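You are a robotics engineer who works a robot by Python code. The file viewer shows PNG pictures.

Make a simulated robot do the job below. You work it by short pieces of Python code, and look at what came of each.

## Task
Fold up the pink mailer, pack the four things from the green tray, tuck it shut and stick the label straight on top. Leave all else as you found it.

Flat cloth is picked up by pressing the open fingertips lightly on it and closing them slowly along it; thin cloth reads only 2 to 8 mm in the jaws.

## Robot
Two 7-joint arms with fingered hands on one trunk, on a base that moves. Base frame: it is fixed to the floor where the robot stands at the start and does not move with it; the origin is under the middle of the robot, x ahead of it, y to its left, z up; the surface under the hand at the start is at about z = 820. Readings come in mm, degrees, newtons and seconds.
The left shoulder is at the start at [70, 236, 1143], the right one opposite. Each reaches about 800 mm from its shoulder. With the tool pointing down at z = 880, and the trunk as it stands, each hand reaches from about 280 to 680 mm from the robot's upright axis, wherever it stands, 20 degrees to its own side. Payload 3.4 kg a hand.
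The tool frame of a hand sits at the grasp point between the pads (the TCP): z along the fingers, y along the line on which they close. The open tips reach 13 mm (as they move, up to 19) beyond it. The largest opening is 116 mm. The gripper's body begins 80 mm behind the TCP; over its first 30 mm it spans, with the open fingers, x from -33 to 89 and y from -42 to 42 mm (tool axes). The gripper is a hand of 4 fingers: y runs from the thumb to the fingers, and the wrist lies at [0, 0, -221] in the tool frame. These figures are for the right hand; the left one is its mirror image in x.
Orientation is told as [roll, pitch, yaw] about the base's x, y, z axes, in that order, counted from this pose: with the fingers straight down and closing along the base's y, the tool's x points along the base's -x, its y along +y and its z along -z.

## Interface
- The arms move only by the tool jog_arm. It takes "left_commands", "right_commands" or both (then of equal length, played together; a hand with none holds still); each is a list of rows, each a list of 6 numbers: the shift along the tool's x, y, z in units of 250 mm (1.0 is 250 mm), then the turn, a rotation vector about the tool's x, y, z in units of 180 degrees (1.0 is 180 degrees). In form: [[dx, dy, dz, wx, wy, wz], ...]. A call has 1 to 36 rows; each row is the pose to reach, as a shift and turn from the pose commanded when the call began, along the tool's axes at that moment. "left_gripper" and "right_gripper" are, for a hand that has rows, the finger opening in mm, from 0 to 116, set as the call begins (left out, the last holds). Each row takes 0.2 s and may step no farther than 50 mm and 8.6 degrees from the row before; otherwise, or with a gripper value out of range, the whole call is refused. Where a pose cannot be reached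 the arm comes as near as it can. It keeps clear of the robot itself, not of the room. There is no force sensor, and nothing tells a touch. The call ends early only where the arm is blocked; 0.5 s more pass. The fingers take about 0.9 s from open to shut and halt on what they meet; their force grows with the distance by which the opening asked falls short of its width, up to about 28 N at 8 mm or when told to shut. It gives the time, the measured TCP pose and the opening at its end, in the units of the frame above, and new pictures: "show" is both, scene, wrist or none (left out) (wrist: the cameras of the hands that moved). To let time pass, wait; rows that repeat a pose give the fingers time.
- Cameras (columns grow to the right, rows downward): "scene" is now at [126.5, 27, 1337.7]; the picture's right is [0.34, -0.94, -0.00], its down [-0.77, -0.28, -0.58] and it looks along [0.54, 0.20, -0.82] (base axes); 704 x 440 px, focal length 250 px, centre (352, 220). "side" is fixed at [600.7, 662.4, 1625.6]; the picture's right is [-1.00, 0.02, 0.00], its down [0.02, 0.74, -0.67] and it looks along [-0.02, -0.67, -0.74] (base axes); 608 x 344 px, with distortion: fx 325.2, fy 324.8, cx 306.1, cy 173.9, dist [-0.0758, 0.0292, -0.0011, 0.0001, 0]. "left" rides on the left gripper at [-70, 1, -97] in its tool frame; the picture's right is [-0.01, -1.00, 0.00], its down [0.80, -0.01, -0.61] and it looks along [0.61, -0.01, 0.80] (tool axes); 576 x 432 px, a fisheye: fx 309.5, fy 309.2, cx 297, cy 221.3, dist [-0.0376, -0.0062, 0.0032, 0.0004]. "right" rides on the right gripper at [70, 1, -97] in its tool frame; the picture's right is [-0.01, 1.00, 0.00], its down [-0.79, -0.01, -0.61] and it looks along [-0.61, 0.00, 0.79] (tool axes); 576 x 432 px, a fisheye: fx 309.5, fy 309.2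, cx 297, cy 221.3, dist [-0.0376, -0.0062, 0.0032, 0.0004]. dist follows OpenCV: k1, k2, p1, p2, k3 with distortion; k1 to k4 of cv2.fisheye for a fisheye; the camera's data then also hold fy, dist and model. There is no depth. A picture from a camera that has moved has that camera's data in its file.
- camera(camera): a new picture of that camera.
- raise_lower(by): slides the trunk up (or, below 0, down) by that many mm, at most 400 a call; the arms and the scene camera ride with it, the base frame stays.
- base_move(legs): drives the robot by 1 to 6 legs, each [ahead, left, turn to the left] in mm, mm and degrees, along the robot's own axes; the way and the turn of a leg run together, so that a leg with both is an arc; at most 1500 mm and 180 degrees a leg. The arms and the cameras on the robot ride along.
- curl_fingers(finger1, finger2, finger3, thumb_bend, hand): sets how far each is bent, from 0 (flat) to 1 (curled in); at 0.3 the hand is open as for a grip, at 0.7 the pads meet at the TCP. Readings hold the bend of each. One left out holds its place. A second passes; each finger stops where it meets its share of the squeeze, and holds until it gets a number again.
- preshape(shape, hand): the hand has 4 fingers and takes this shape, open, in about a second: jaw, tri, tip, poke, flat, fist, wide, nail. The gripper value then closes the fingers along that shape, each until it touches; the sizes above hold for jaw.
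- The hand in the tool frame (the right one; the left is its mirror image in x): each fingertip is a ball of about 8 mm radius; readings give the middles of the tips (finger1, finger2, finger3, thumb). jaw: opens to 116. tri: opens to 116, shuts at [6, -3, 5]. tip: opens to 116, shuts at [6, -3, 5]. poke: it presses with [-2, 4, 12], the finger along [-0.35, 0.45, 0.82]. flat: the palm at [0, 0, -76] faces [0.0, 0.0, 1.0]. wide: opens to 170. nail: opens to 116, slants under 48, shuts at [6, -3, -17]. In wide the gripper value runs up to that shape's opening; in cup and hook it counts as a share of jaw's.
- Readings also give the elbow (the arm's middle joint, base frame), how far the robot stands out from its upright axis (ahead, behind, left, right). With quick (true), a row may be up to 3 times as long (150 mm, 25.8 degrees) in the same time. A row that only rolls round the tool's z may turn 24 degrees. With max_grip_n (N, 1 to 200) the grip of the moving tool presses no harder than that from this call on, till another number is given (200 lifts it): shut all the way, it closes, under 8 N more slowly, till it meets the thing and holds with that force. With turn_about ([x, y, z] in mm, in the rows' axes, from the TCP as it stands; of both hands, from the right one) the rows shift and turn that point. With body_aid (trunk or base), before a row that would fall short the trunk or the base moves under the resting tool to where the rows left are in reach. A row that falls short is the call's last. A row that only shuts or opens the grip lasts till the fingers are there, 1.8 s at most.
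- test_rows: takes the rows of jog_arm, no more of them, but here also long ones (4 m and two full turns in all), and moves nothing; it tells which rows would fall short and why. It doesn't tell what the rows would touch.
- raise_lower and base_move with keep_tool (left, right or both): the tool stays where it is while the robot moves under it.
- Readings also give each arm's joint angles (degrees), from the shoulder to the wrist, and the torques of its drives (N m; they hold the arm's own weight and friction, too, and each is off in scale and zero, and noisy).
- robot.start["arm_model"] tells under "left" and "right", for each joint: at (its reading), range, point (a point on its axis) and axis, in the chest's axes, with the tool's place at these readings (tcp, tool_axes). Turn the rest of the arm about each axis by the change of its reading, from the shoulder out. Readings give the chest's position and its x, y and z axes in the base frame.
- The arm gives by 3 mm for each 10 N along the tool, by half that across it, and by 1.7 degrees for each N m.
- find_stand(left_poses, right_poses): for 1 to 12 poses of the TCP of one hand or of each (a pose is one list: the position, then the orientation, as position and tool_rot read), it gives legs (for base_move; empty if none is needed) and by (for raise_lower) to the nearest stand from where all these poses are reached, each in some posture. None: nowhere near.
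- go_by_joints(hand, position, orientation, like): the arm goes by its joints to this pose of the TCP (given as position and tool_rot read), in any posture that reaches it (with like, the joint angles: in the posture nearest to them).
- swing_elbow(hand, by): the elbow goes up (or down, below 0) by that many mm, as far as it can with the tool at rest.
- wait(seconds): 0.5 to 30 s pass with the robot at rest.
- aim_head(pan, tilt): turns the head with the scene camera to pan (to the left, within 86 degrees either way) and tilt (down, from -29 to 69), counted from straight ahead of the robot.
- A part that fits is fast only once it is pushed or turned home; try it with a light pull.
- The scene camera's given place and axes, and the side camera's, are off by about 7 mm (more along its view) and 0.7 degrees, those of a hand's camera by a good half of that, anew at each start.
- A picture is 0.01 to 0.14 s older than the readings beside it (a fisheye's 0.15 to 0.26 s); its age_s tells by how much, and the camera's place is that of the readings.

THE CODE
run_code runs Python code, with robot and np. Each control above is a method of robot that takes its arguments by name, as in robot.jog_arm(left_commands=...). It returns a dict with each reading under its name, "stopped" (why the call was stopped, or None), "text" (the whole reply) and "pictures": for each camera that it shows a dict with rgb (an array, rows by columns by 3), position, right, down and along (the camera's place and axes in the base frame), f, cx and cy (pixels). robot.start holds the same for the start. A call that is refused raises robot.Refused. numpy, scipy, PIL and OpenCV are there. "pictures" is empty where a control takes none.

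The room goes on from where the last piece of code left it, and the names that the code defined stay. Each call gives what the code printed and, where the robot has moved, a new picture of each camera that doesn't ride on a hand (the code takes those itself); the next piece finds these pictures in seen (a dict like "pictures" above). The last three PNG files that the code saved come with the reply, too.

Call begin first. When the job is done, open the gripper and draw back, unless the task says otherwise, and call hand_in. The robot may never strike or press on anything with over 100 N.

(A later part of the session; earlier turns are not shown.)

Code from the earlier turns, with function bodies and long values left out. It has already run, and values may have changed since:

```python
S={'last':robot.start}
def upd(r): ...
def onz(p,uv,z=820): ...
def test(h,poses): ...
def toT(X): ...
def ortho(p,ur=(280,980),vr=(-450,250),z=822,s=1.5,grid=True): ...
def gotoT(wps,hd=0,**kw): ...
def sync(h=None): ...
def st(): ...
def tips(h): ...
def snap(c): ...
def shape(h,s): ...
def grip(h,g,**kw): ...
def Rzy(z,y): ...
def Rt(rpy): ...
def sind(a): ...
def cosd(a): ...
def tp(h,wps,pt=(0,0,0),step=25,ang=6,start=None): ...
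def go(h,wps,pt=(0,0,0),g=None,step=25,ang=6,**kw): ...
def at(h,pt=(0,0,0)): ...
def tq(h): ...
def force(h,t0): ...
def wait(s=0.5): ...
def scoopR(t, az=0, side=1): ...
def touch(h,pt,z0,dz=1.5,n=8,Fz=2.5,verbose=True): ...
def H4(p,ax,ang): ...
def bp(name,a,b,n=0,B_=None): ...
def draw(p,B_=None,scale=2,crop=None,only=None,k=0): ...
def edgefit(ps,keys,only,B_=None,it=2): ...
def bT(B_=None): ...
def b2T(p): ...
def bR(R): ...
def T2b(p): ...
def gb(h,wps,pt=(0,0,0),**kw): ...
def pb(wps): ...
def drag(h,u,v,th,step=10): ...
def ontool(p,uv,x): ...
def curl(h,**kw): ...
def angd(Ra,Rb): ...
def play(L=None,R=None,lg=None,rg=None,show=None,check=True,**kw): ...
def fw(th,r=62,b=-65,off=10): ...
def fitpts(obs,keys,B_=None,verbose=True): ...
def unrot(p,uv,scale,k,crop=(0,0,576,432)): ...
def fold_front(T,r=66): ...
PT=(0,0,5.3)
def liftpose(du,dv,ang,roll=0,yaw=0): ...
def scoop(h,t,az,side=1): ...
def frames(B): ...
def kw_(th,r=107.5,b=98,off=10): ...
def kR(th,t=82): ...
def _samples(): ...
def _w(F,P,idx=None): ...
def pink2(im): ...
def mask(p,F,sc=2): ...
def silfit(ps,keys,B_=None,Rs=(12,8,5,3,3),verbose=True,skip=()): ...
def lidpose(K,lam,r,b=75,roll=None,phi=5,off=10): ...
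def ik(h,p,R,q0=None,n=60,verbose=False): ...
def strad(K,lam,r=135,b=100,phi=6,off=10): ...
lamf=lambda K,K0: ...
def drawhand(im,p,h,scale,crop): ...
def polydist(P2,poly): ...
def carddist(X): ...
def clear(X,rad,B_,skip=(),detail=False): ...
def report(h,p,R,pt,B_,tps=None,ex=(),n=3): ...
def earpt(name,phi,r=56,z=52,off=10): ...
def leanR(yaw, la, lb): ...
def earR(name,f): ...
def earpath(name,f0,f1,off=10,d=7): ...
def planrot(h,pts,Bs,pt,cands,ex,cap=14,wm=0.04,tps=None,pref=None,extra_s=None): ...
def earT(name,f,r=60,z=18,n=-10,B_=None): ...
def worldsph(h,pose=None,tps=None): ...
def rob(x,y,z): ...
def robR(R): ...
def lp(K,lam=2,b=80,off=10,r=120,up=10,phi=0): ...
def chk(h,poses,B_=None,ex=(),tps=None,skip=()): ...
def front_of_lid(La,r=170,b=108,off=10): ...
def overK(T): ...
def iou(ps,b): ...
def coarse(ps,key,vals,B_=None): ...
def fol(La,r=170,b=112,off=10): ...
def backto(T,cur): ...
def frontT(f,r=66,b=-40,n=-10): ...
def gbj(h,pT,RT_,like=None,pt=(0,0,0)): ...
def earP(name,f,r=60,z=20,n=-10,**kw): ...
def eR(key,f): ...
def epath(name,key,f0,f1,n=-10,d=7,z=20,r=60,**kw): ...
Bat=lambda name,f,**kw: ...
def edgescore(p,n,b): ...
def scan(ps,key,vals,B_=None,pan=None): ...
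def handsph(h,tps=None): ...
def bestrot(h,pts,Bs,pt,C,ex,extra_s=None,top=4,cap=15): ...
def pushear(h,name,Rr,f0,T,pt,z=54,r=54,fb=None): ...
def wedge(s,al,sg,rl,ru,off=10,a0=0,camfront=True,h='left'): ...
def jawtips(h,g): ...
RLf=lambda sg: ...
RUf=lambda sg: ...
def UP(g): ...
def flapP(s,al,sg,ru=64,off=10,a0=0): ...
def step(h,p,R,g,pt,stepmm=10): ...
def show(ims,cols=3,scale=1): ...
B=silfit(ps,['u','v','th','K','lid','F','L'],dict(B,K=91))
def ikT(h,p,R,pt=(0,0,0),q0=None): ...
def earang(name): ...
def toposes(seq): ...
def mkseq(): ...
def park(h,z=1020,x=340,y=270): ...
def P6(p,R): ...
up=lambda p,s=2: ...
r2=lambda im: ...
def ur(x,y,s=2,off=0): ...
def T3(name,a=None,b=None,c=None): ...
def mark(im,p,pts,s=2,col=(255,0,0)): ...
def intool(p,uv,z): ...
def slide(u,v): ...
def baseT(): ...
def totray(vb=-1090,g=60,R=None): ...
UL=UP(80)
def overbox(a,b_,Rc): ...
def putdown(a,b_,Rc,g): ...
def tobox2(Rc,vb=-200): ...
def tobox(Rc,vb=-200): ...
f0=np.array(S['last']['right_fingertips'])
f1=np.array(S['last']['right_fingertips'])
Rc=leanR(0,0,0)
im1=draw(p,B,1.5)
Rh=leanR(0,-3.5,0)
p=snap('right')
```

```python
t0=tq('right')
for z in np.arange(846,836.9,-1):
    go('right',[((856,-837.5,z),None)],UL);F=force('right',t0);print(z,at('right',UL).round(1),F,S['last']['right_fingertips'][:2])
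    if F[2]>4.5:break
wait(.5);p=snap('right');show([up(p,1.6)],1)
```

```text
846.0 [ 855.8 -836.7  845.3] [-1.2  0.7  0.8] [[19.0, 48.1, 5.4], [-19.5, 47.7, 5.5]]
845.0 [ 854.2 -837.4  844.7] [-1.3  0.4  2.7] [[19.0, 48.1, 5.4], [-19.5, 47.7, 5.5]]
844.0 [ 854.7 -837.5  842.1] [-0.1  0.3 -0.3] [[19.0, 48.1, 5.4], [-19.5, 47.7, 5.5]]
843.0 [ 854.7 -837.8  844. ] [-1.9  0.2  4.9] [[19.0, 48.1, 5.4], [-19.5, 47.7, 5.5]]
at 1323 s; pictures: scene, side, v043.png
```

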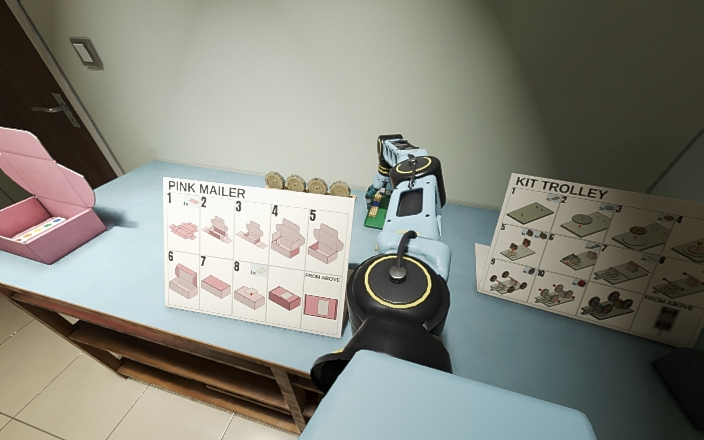

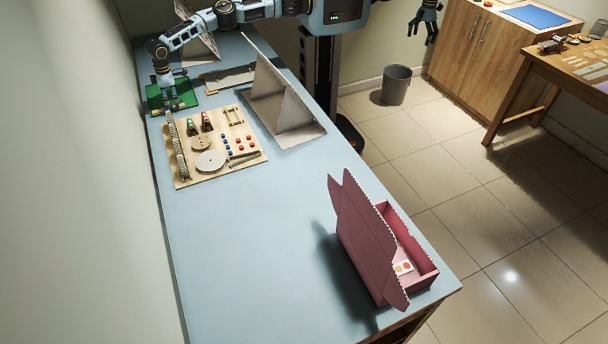

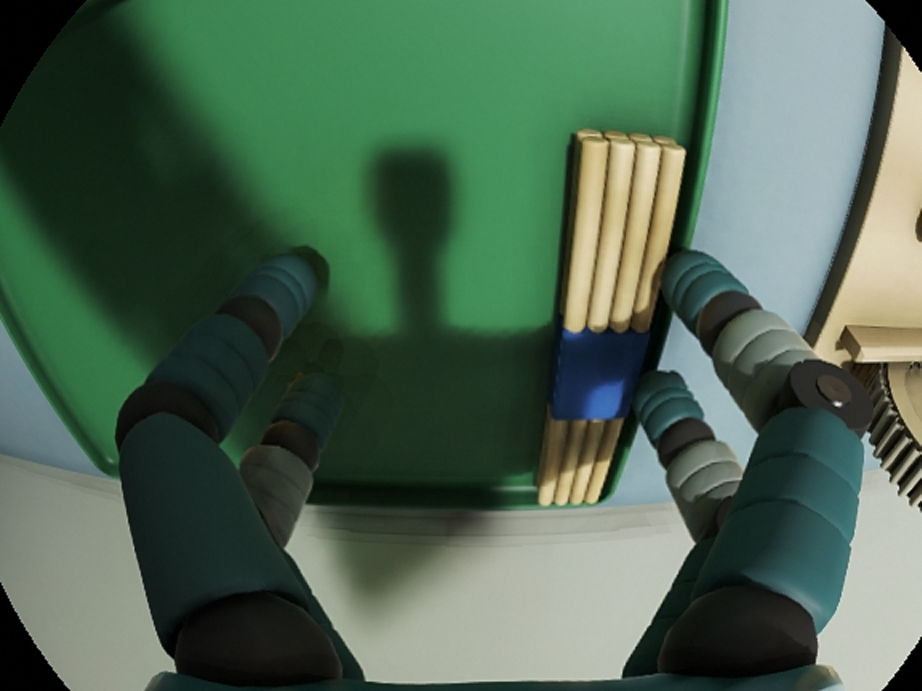

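```python
for z in (842,841,840,839,838):
    go('right',[((856,-838,z),None)],UL);wait(.5);F=force('right',t0);print(z,at('right',UL).round(1),F,S['last']['right_fingertips'][:2])
    if F[2]>7:break
p=snap('right');show([up(p,1.6)],1)
```

```text
842 [ 856.2 -837.1  841. ] [-0.5  0.5 -0.2] [[19.0, 48.1, 5.4], [-19.5, 47.7, 5.5]]
841 [ 856.2 -837.1  841. ] [-0.4  0.5  1. ] [[19.0, 48.1, 5.4], [-19.5, 47.7, 5.5]]
840 [ 856.1 -837.9  840.1] [-0.1  0.8 -0.3] [[19.0, 48.1, 5.4], [-19.5, 47.7, 5.5]]
839 [ 857.1 -837.5  839.5] [-0.3  0.9  1.5] [[19.1, 48.5, 3.5], [-19.5, 47.7, 5.5]]
838 [ 857.  -837.8  839.4] [-0.6  0.6  2.8] [[19.1, 48.5, 6.1], [-19.5, 47.7, 5.5]]
at 1328 s; pictures: scene, side, v044.png
```

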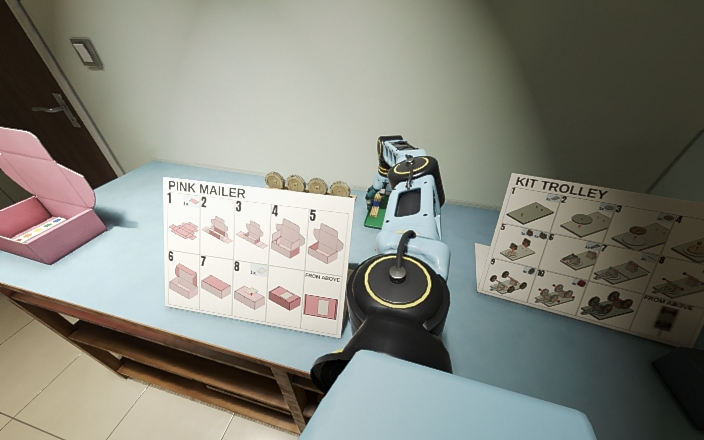

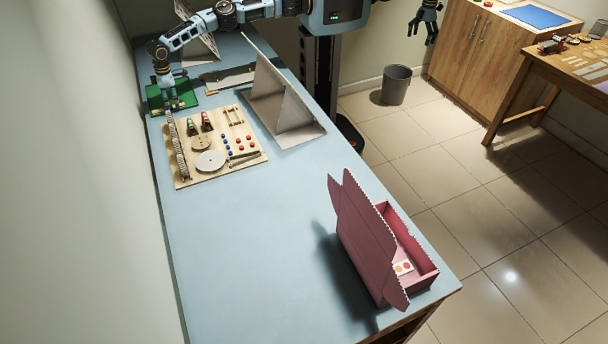

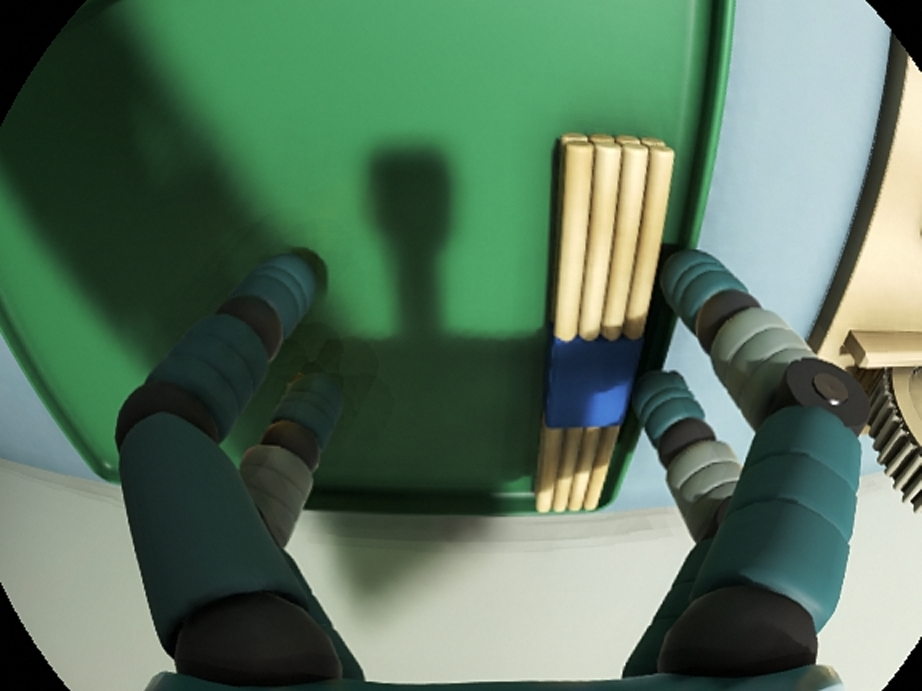

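```python
go('right',[((856,-838,840),None),((856,-848,839.5),None),((856,-854,836.5),None),((854,-875,836.5),None)],UL,step=3)
go('right',[((854,-870,842),None),((850,-850,872),None)],UL,step=10);wait(.6)
p=snap('right');show([up(p,1.5),ortho(p,(780,960),(-950,-810),835.5,4)],2)
```

```text
at 1334 s; pictures: scene, side, v045.png
```

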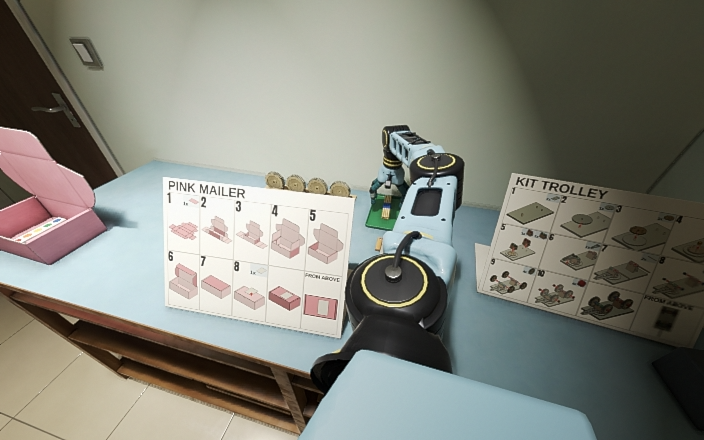

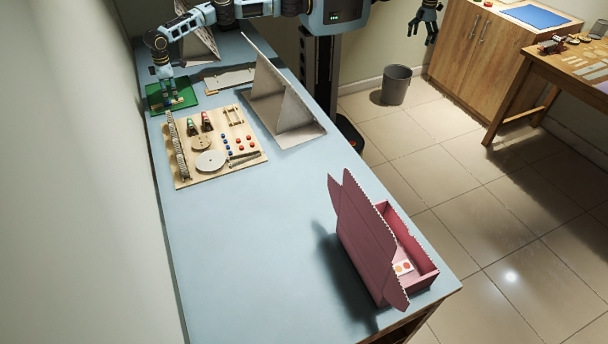

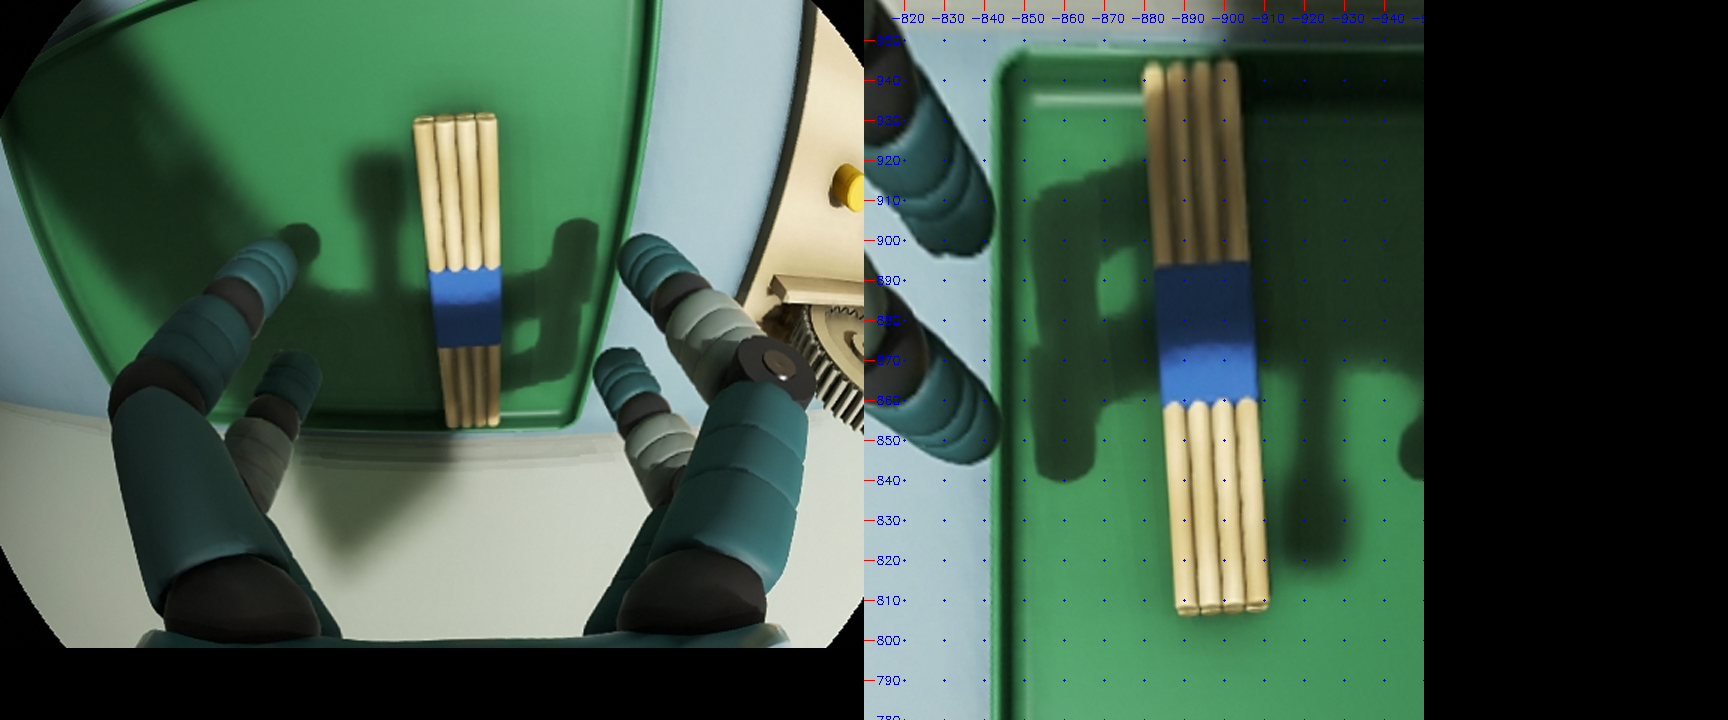

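```python
Rh=leanR(3.3,-3.5,0)
go('right',[((858,-896.3,856),Rh)],PT,g=40,step=10)
go('right',[((858,-896.3,838),Rh)],PT,step=6);wait(.5);t0=tq('right')
for z in (835,833.5,832.3,831.3):
    go('right',[((858,-896.3,z),None)],PT);wait(.5);F=force('right',t0);print(z,at('right',PT).round(1),F)
    if F[2]>2.5:break
zc=at('right',PT)[2];go('right',[((858,-896.3,zc+0.3),None)],PT)
grip('right',0,max_grip_n=12);print(S['last']['right_gripper_width'],tips('right').round(1))
go('right',[((850,-897,836),None),((846,-898,855),None),((830,-920,890),None)],PT,step=8);wait(.6)
p=snap('right');print(S['last']['right_gripper_width']);show([up(p,1.6)],1)
```

```text
835 [ 856.1 -896.2  834.8] [-1.  -0.4  2.8]
22.6 [[ 835.8 -877.7  833.8]
 [ 874.2 -875.2  836.1]
 [ 876.6 -915.2  836. ]
 [ 838.6 -915.8  833.7]]
20.5
at 1342 s; pictures: scene, side, v046.png
```

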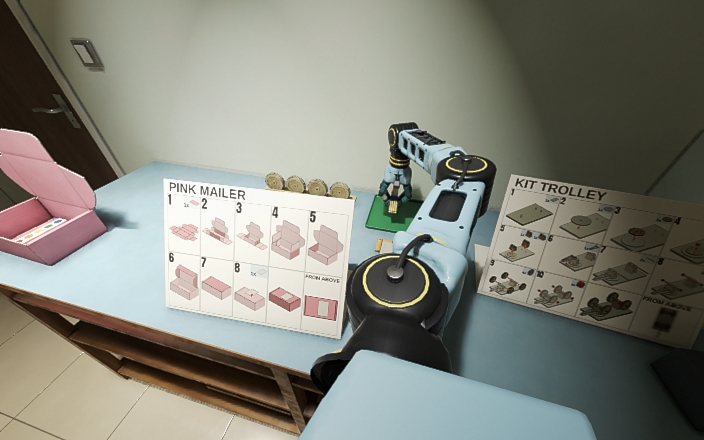

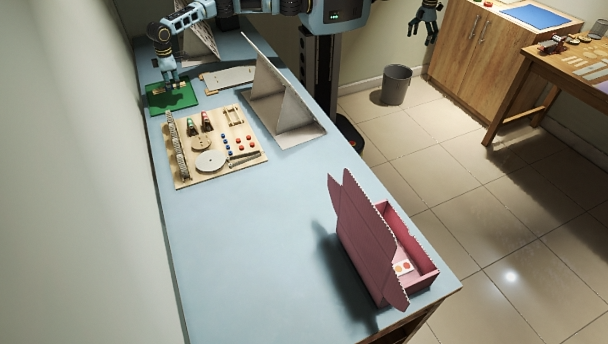

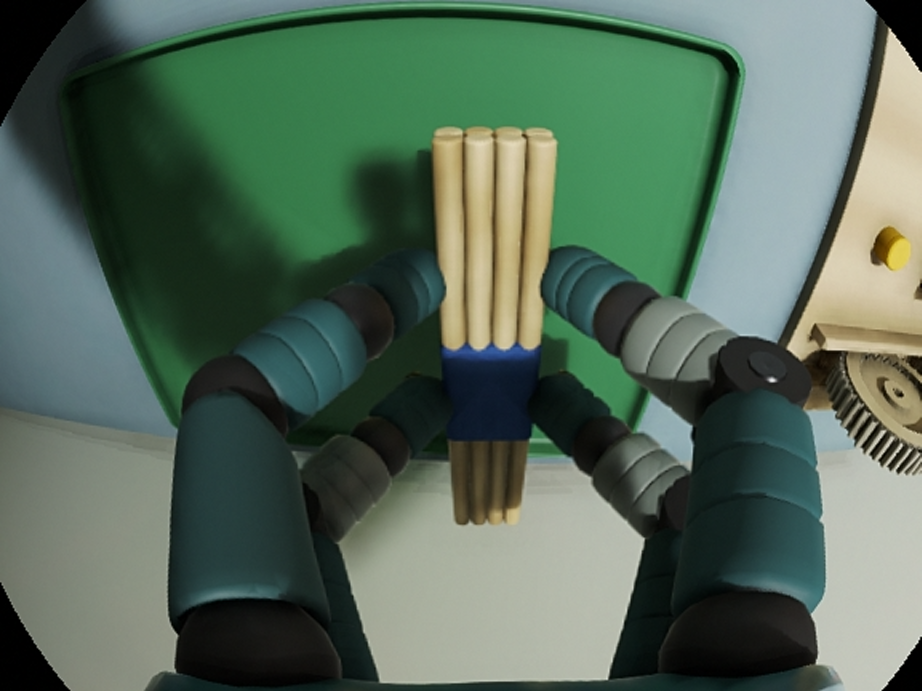

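```python
Rh=leanR(0,-3.5,0)
go('right',[((810,-930,850),Rh),((810,-930,834.8),Rh)],PT,step=8);wait(.5)
grip('right',40)
Rh=leanR(0,0,0)
go('right',[((812,-930,840),Rh),((829,-930,840),Rh),((829,-930,836),Rh)],PT,step=8);wait(.5);t0=tq('right')
for z in (834,832.8,831.8,830.8):
    go('right',[((829,-930,z),None)],PT);wait(.5);F=force('right',t0);print(z,at('right',PT).round(1),F)
    if F[2]>3 and at('right',PT)[2]<833.5:break
zc=at('right',PT)[2];go('right',[((829,-930,zc+0.2),None)],PT)
grip('right',0,max_grip_n=12);print(S['last']['right_gripper_width'],tips('right').round(1))
go('right',[((828,-931,850),None),((815,-950,890),None)],PT,step=8);wait(.6)
p=snap('right');print(S['last']['right_gripper_width']);show([up(p,1.6)],1)
print(toT(onz(p,(0,0),830)))
```

```text
834 [ 829.2 -931.1  833.2] [-0.3 -0.7  0.6]
832.8 [ 829.6 -930.3  833. ] [-0.7 -0.9  2. ]
831.8 [ 829.4 -930.5  832.8] [ 0.2 -0.5  4.6]
20.2 [[ 810.5 -912.2  832.5]
 [ 847.  -912.   833.5]
 [ 848.1 -948.4  834.1]
 [ 810.3 -947.   834.5]]
20.4
[  668.15107515 -1160.71904701   830.        ]
at 1355 s; pictures: scene, side, v047.png
```

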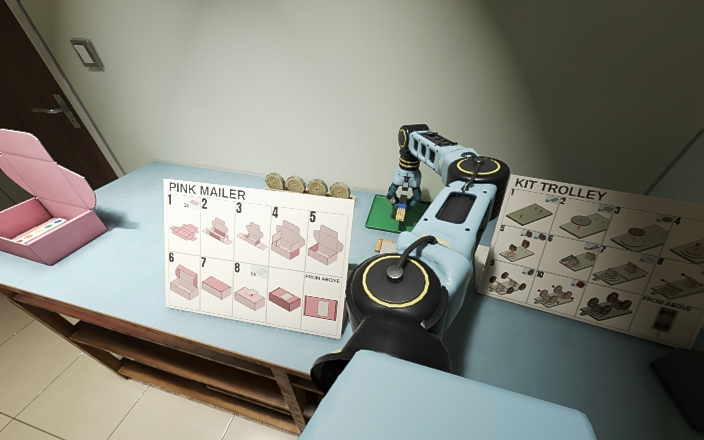

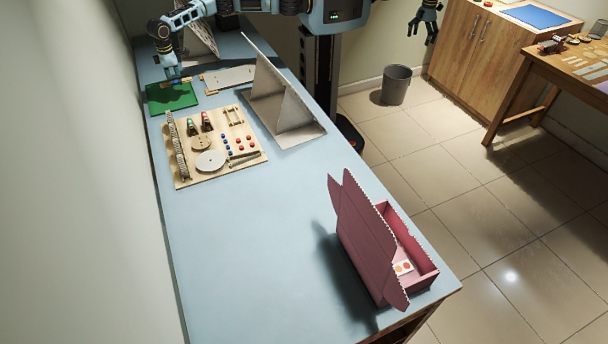

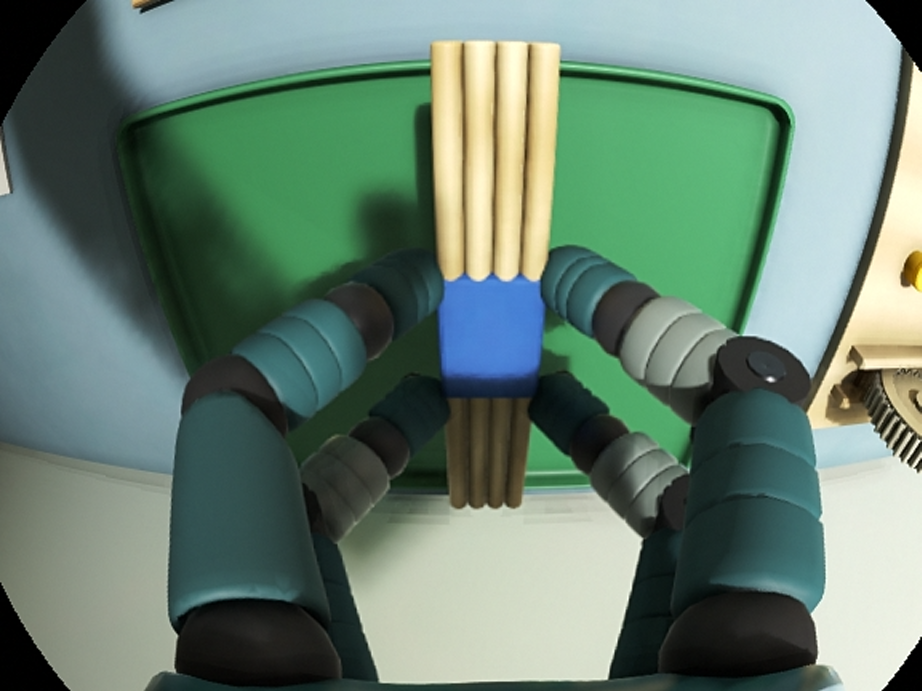

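```python
print([intool(p,np.array(uv)/1.6,2.5).round(1) for uv in [(495,42),(486,507)]])
Rc=leanR(0,0,0)
tobox(Rc);p=overbox(0,4,Rc);print(S['last']['right_gripper_width'])
print([intool(p,np.array(uv)/1.6,2.5).round(1) for uv in [(495,42),(486,507)]])
show([draw(p,B,1.6)],1)
```

```text
[array([68.1, -0. ,  2.5]), array([-65.5,  -1.5,   2.5])]
u=453.5(0.4) v=75.2(0.3) th=-2.1(0.1) K=90.0(0.5) F=88.4(0.4) lid=-2.4(0.7) n [93, 337]
20.4
[array([68.7, -2.1,  2.5]), array([-71.5,  -3.5,   2.5])]
at 1378 s; pictures: scene, side, v048.png
```

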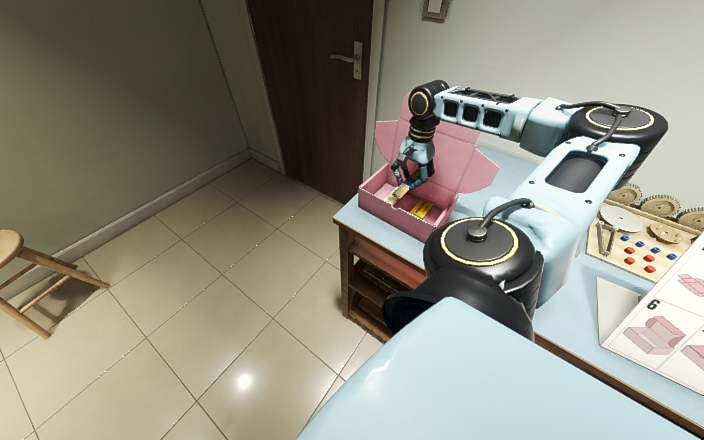

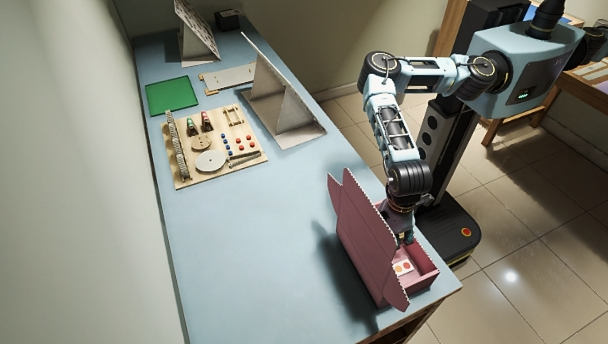

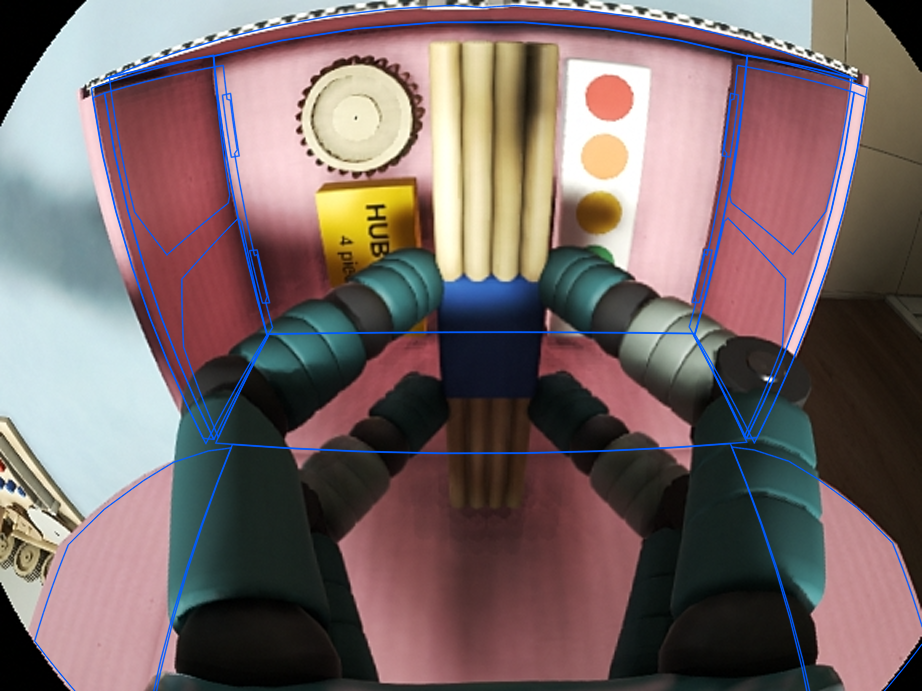

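```python
gb('right',[((1,5,95),Rc),((2,5,40),Rc),((4,5,17),Rc)],PT,step=12)
gb('right',[((4,16,16),Rc),((5,10,15),Rc)],PT,step=4)
t0=touch('right',PT,835,dz=1.2,n=6,Fz=2.2)
grip('right',30);gb('right',[((5,10,60),None),((-10,0,125),leanR(0,-3,0))],PT,step=15);grip('right',110);wait(.5)
p=snap('right');b=silfit([p,snap('side')],['u','v','th','K','F','lid']);B.update(b)
show([draw(p,B,1.8)],1)
```

```text
right 833.8 [459.2  84.2 833.7] [ 0.5  0.2 -0.1]
right 832.6 [459.8  85.2 831.6] [ 0.6  0.4 -0.1]
right 831.4 [459.7  85.2 831.6] [ 0.7 -0.2 -1.7]
right 830.2 [459.7  86.5 831.2] [0.6 0.5 0.1]
right 829.0 [459.8  86.3 831. ] [ 0.9 -0.1  3.3]
u=456.1(0.2) v=73.8(0.2) th=-1.8(0.1) K=92.6(0.4) F=87.9(0.2) lid=-5.2(0.7) n [271, 330]
at 1391 s; pictures: scene, side, v049.png
```

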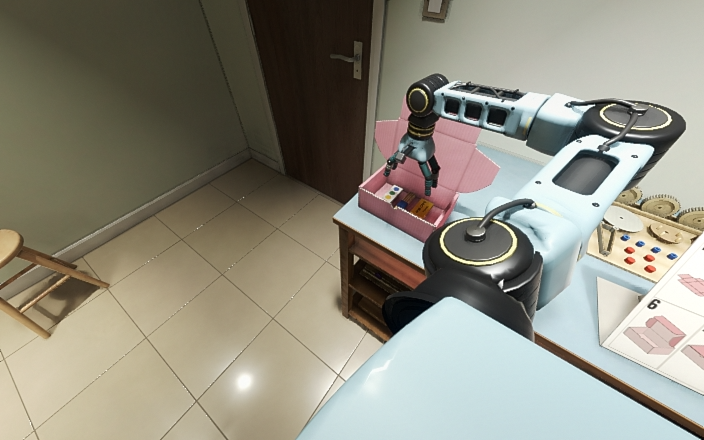

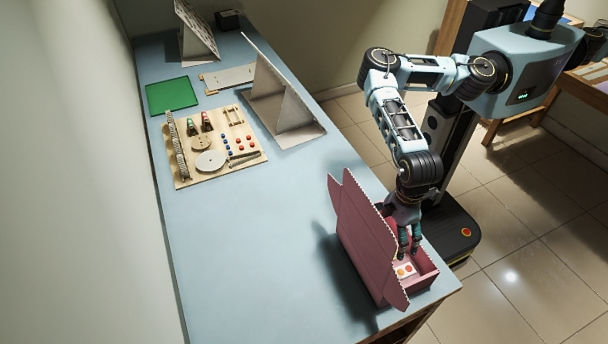

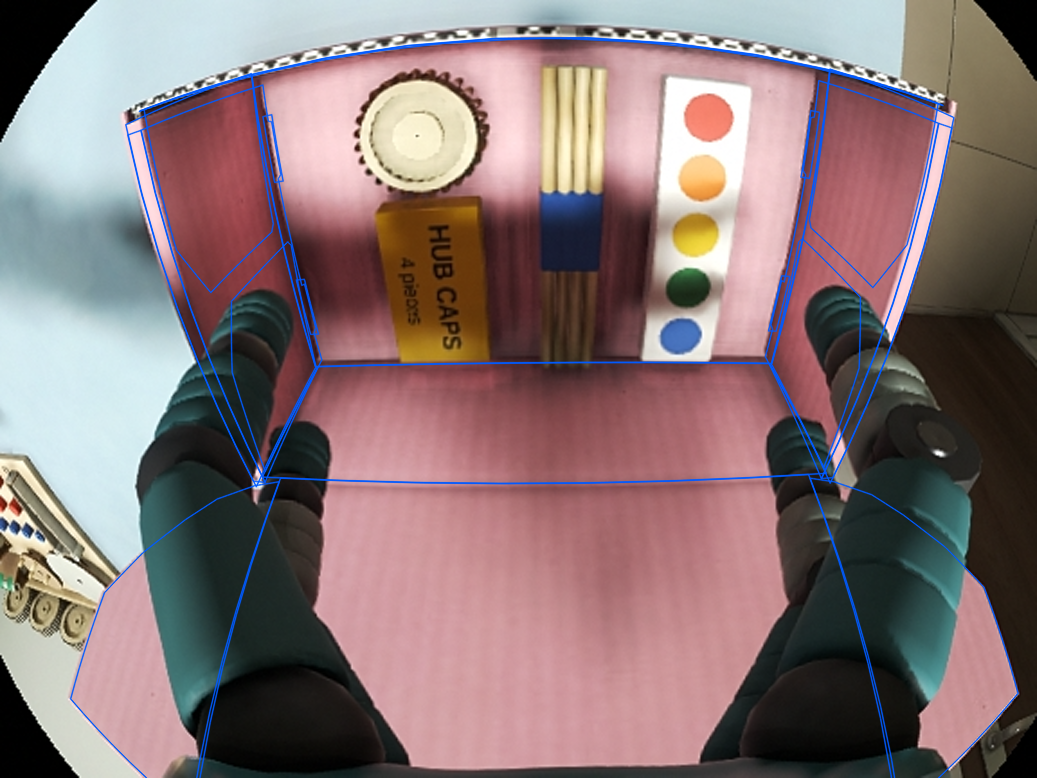

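```python
gb('right',[((-60,0,150),None)],PT,g=80)
park('right',z=1040);
gotoT([(-170,74,90),(-170,74,0),(-70,74,0)])
upd(robot.aim_head(pan=0,tilt=45));sync();st()
ps=[snap('scene'),snap('side')]
b=silfit(ps,['u','v','th','K','F','lid','WL','WR','T'],dict(B,K=89,lid=-1));B.update(b)
show([draw(ps[0],b,3,(220,50,490,300)),draw(ps[1],b,3,(260,120,500,340))],2)
```

```text
left [ 273.8  333.7 1044.7] [ 0.2 -0.1 99.4] jaw 84.1 err [-0.7 -0.3  0.6] q [ 84  77 -65 132 -77 106  66] elb [  93.  562. 1178.]
right [ 267.1 -206.4 1041.5] [0.1 0.1 9.1] jaw 78.5 err [0.5 0.1 1. ] q [  75   76  -55  132  101 -107  -43] elb [  81. -432. 1168.]
t 1406.2 base [-71.  62.] -1.1 chest z 1175.7
u=453.6(0.3) v=73.9(0.2) th=-1.9(0.2) K=89.7(0.7) F=86.4(0.5) lid=-1.9(1.1) WL=-2.5(1.5) WR=-1.1(1.2) T=0.2(1.7) n [396, 348]
at 1406 s; pictures: scene, side, v050.png
```

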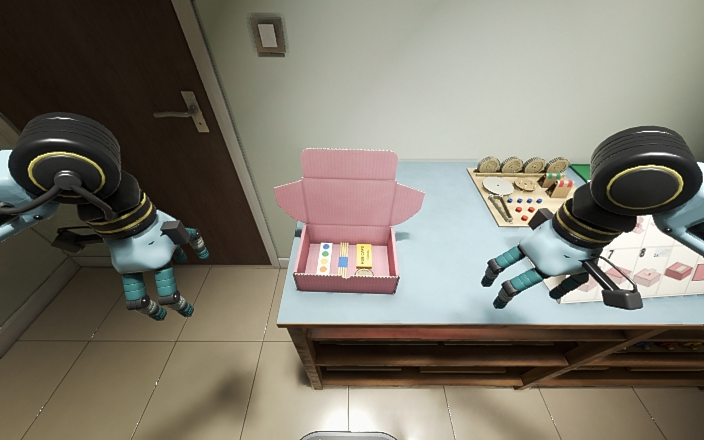

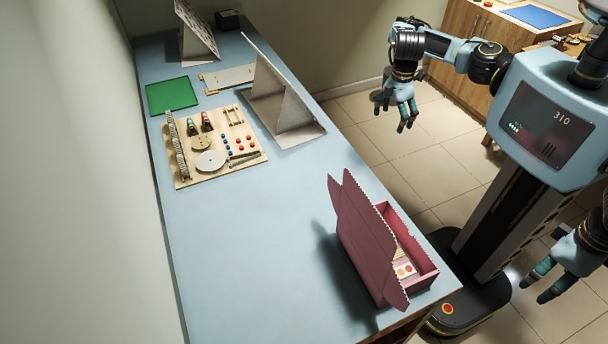

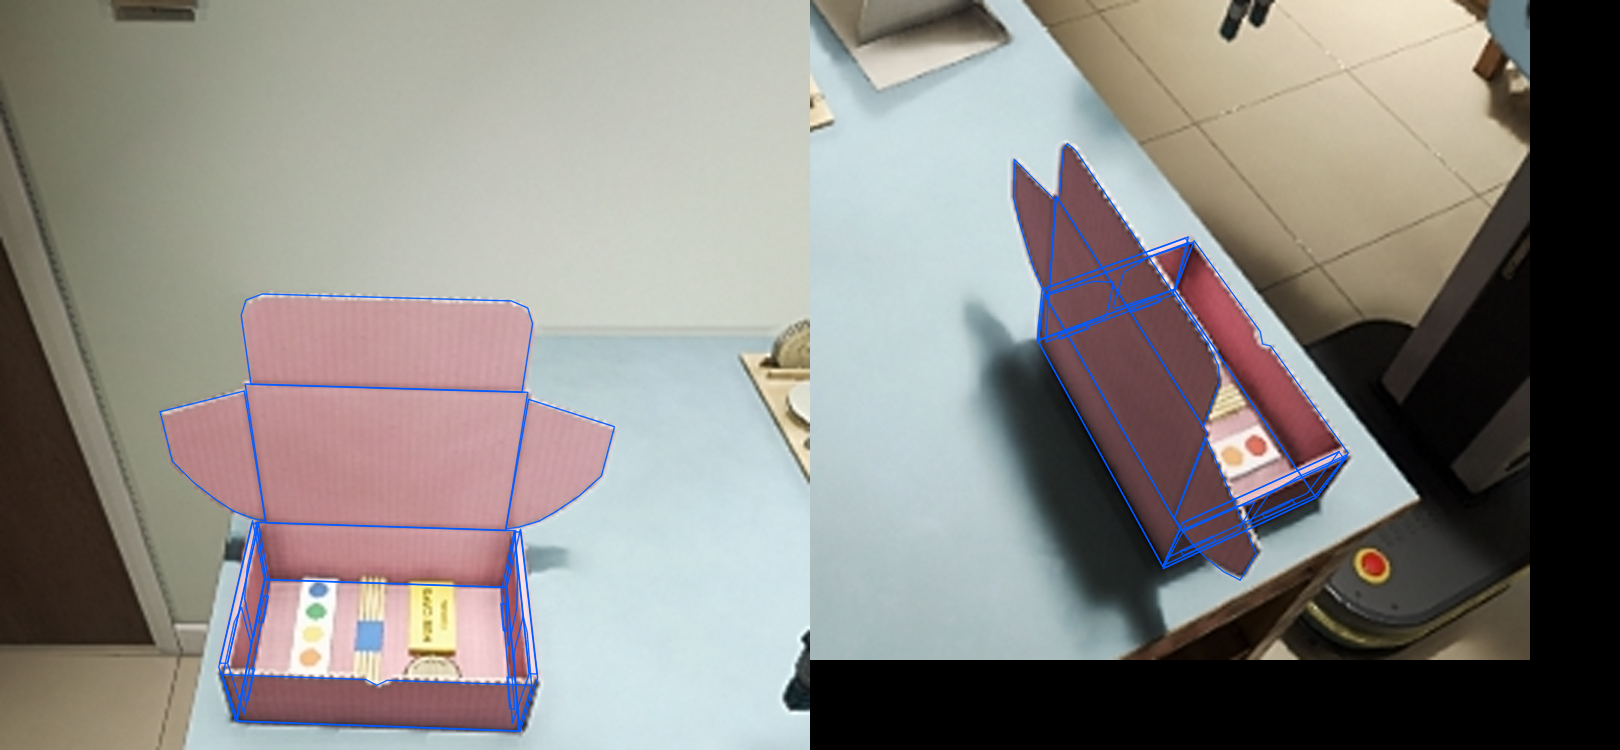

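```python
upd(robot.raise_lower(by=70));sync()
curl('left',finger1=1,finger2=1,finger3=0.4,thumb_bend=0.4);ft=np.array(S['last']['left_fingertips']);print(ft)
SUP=ft[2:].mean(0)
def lidP(s,b=0,n=0,B_=None): return bp('lid',157.5+s,b,n,B_)
Rsup=bR(Rzy((cosd(14),0,sind(14)),(0,0,-1)))
psup=lidP(132,0,9.5);print(T2b(psup),ikT('left',psup,Rsup,SUP))
for T_ in (0,90,100):print(T_,report('left',psup,Rsup,SUP,dict(B,T=T_),n=5))
DN=lambda g:np.array([0,-g/2-8,5.3])
def tuckP(T_,r=58,n=-9.5,**kw): return bp('T',306.5+r,0,n,dict(B,T=T_,**kw))
Rp=bR(leanR(90,0,0))
LS=worldsph('left',(psup-Rsup@SUP,Rsup))
for T_ in (-8,0,30,60,80,100):
    p=tuckP(T_);W=worldsph('right',(p-Rp@DN(80),Rp),jawtips('right',80));dl=(np.linalg.norm(W[:,None,:3]-LS[None,:,:3],axis=2)-W[:,None,3]-LS[None,:,3]).min()
    print(T_,T2b(p).round(),report('right',p,Rp,DN(80),dict(B,T=max(T_,0)),jawtips('right',80),ex=('t2','t3')),round(dl),ikT('right',p,Rp,DN(80)))
```

```text
[[-18.9   8.1  -0.6]
 [ 19.3   8.1  -0.6]
 [ 19.1 -50.6   4.2]
 [-18.9 -52.3   5.2]]
[ 7.24569273e+01 -4.29863745e-15  2.13265648e+02] (array([  90.,  -15., -147.,   77., -164.,   94.,  146.]), 46.9)
0 lid/t1:-8 F/wrist:5 T/t3:9 K/p0:27 L2/cam:45
90 lid/t1:-8 F/wrist:5 T/t3:6 K/p0:27 L2/cam:45
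100 lid/t1:-8 T/t3:4 F/wrist:5 K/p0:27 L2/cam:45
-8 [102.  -0. 285.] T/d2:8 lid/d2:62 WL/d2:110 60 (array([  96.,  -12.,  -77.,   28.,   82., -101., -140.]), 0.2)
0 [ 94.  -0. 287.] T/d3:0 lid/d3:62 WL/d2:110 59 (array([  96.,   -8.,  -77.,   35.,   83., -102., -136.]), 0.1)
30 [ 64.   0. 286.] T/d2:7 lid/d2:62 WR/d3:110 55 (array([  93.,   -0.,  -76.,   54.,   84., -103., -125.]), 0.1)
60 [ 39.  -0. 269.] T/d2:12 lid/d2:58 WR/d3:107 44 (array([  90.,    4.,  -76.,   65.,   84., -103., -118.]), 0.0)
80 [ 28.  -0. 251.] T/d2:13 lid/d2:54 WR/d3:103 28 (array([  88.,    6.,  -77.,   70.,   83., -102., -116.]), 0.0)
100 [ 24.   0. 231.] T/d2:13 lid/d2:50 WR/d3:100 9 (array([  86.,    7.,  -78.,   72.,   82., -100., -115.]), 0.0)
at 1409 s; pictures: scene, side
```

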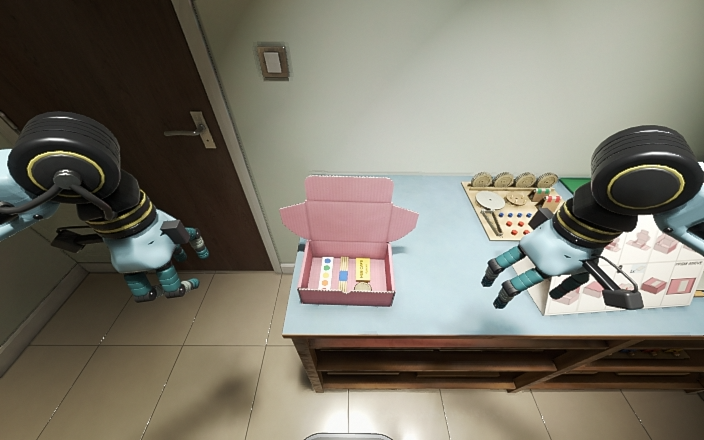

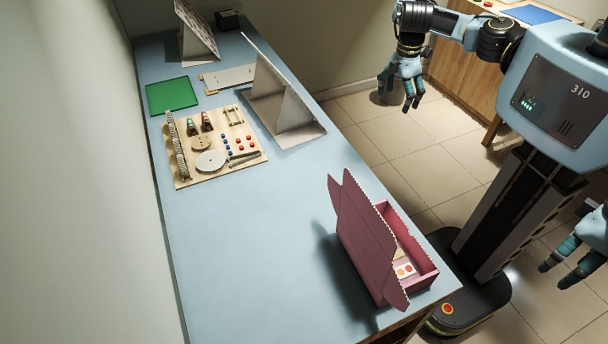

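```python
shape('left','poke');curl('left',finger3=0.4,thumb_bend=0.4);ft=np.array(S['last']['left_fingertips']);print(ft)
SUP=ft[2:].mean(0)
Rsup=bR(Rzy((cosd(11),0,sind(11)),(0,0,-1)))
for T_ in (0,90,100):print(T_,report('left',psup,Rsup,SUP,dict(B,T=T_),n=6))
w=[(b2T((-90,170,260)),bR(leanR(90,-35,0))),(b2T((-30,60,225)),bR(leanR(90,-85,0))),(psup-bT()[:3,0]*30,Rsup)]
P=tp('left',w,SUP,step=25,ang=7);print(len(P),chk('left',P));print(test('left',P)[:400])
q=np.array(S['last']['left_joint angles'])
for p,R in P[::3]:
    q,e=ik('left',p,R,q);print(q,e)
```

```text
[[-19.1  13.4 -20.4]
 [ 19.2  13.3 -21.3]
 [ 18.6 -22.7  -7.9]
 [-19.3 -35.9   8.2]]
0 lid/t3:-7 T/t3:-1 F/wrist:32 K/p1:42 L2/cam:69 L1/cam:69
90 T/p2:-10 lid/t3:-7 F/wrist:32 K/p1:42 L2/cam:69 L1/cam:69
100 T/p3:-13 lid/t3:-7 F/wrist:32 K/p1:42 L2/cam:69 L1/cam:69
18 (23.1, 17, 18, 'lid', 't3')
left hand would fall short: row 5, 6, 7, 8, 9, 10, 11, 12, 13, 14, 15, 16, 17, 18 (row 5: joint 4 at its end (1 is at the shoulder); short by 20.0 mm and 6.0 degrees; another posture of the arm reaches the last pose; with body_aid the robot looks for a place from which the rows are in reach)
left fingertips at the last pose, as now bent (base frame): [[409.0, 275.0, 989.0], [423.0, 239.0, 989.0], 
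[ 84.  76. -65. 135. -83. 102.  67.] 0.0
[  80.   72.  -70.  144. -106.   91.   72.] 0.0
[  77.   62.  -81.  144. -134.   87.   80.] 13.1
[ 108.   42. -130.  144. -164.   84.  118.] 0.1
[ 113.    3. -147.  129. -164.   97.  153.] 4.6
[ 102.   -8. -147.  106. -164.  102.  152.] 17.8
at 1412 s; pictures: scene, side
```

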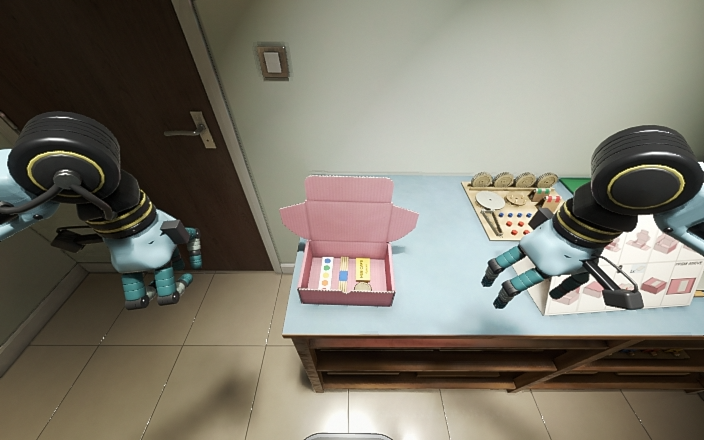

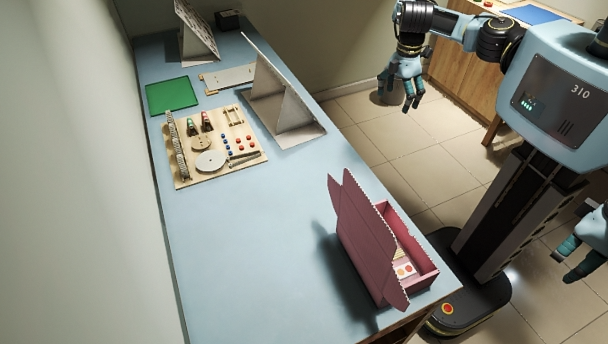

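```python
curl('left',finger3=0.4,thumb_bend=0.4);print(S['last']['left_fingertips'])
go('left',[((230,430,1130),Rt((0,0,110)))]);st()
q=np.array(S['last']['left_joint angles']);like=q.copy();like[4]+=180;like[5]*=-1;like[6]-=180
gbj('left',(230,430,1130),Rt((0,0,110)),like=like);st()
curl('left',finger3=0.4,thumb_bend=0.4);ft=np.array(S['last']['left_fingertips']);print(ft)
```

```text
[[-19.1, 13.4, -20.4], [19.2, 13.3, -21.3], [18.7, -37.7, 1.9], [-19.0, -52.2, 5.9]]
left [ 228.9  428.9 1131.1] [1.000e-01 2.000e-01 1.101e+02] fingers 54.4 err [-1.1 -1.1  1.1] q [ 85 102 -61 134 -72 106  56] elb [ -25.  574. 1261.]
right [ 268.  -205.1 1110.8] [0.  0.1 9.1] jaw 78.5 err [1.4 1.5 0.3] q [  75   76  -55  132  101 -107  -43] elb [  82. -432. 1240.]
t 1415.2 base [-71.  62.] -1.1 chest z 1244.0
left [ 230.4  429.8 1130.6] [2.0e-01 1.0e-01 1.1e+02] fingers 54.6 err [ 0.1 -0.2  0.4] q [  80  102  -58  134  108 -104 -125] elb [ -23.  576. 1266.]
right [ 268.  -205.2 1110.8] [0.1 0.1 9.1] jaw 78.5 err [1.4 1.4 0.3] q [  74   76  -54  132  101 -107  -43] elb [  82. -432. 1240.]
t 1419.7 base [-71.  62.] -1.1 chest z 1244.5
[[-19.1  13.4 -20.4]
 [ 19.2  13.3 -21.3]
 [ 19.  -52.1   4.7]
 [-19.  -52.2   5.9]]
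at 1421 s; pictures: scene, side
```

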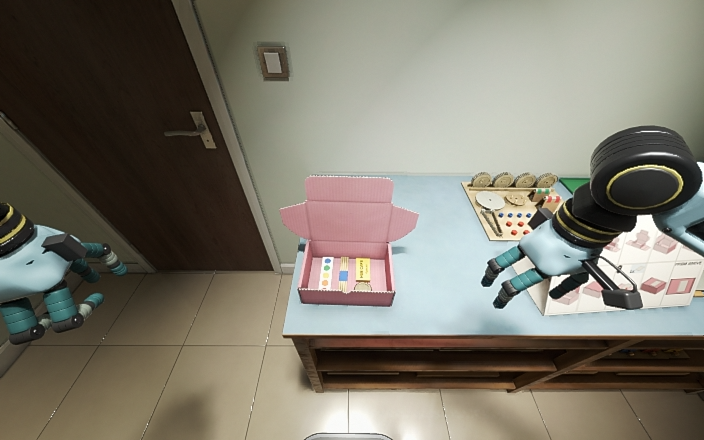

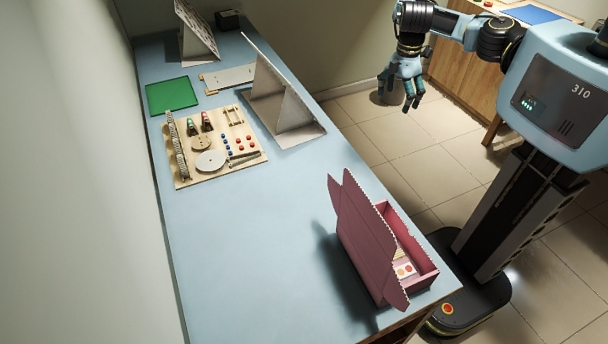

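```python
SUP=ft[2:].mean(0);WR_=(0,0,-221)
for T_ in (0,100):print(T_,report('left',psup,Rsup,SUP,dict(B,T=T_),n=6))
pw=psup-bT()[:3,0]*30-Rsup@SUP+Rsup@np.array(WR_);print(pw)
w=[((300,260,1270),bR(leanR(95,-15,0))),((285,130,1080),bR(leanR(90,-55,0))),((280,85,985),bR(leanR(90,-85,0))),(pw,Rsup)]
P=tp('left',w,WR_,step=25,ang=6);print(len(P),chk('left',P))
if chk('left',P)[0]>8: play(L=P)
st();wait(.5)
ps=[snap('scene'),snap('side'),snap('left')]
b=silfit(ps,['u','v','th','K','F','lid','WL','WR','T'])
show([draw(ps[0],b,3,(220,80,490,330)),draw(ps[2],b,1.7,k=1)],2)
```

```text
0 lid/t3:-1 T/t3:9 F/wrist:13 K/p0:31 L2/cam:49 L1/cam:49
100 lid/t3:-1 T/p2:4 F/wrist:13 K/p0:31 L2/cam:49 L1/cam:49
[283.95590676  79.59016619 940.19371467]
28 (11.0, 22, 28, 'lid', 't3')
left [499.4  73.2 981.7] [-101.2   -0.2   88.1] fingers 54.6 err [-1.4  0.8 -0.7] q [  54   15 -105   84  -49  -86  -64] elb [ 218.  341. 1086.]
right [ 268.4 -207.3 1110.2] [0.1 0.1 9.1] jaw 78.5 err [ 1.8 -0.8 -0.3] q [  74   76  -54  133  101 -107  -43] elb [  84. -432. 1239.]
t 1427.5 base [-71.  62.] -1.1 chest z 1245.5
u=453.8(0.4) v=73.9(0.2) th=-2.0(0.2) K=90.4(0.8) F=86.1(0.8) lid=-2.3(1.2) WL=-2.9(1.4) WR=-0.6(0.8) T=0.1(1.0) n [389, 326, 72]
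at 1428 s; pictures: scene, side, v051.png
```

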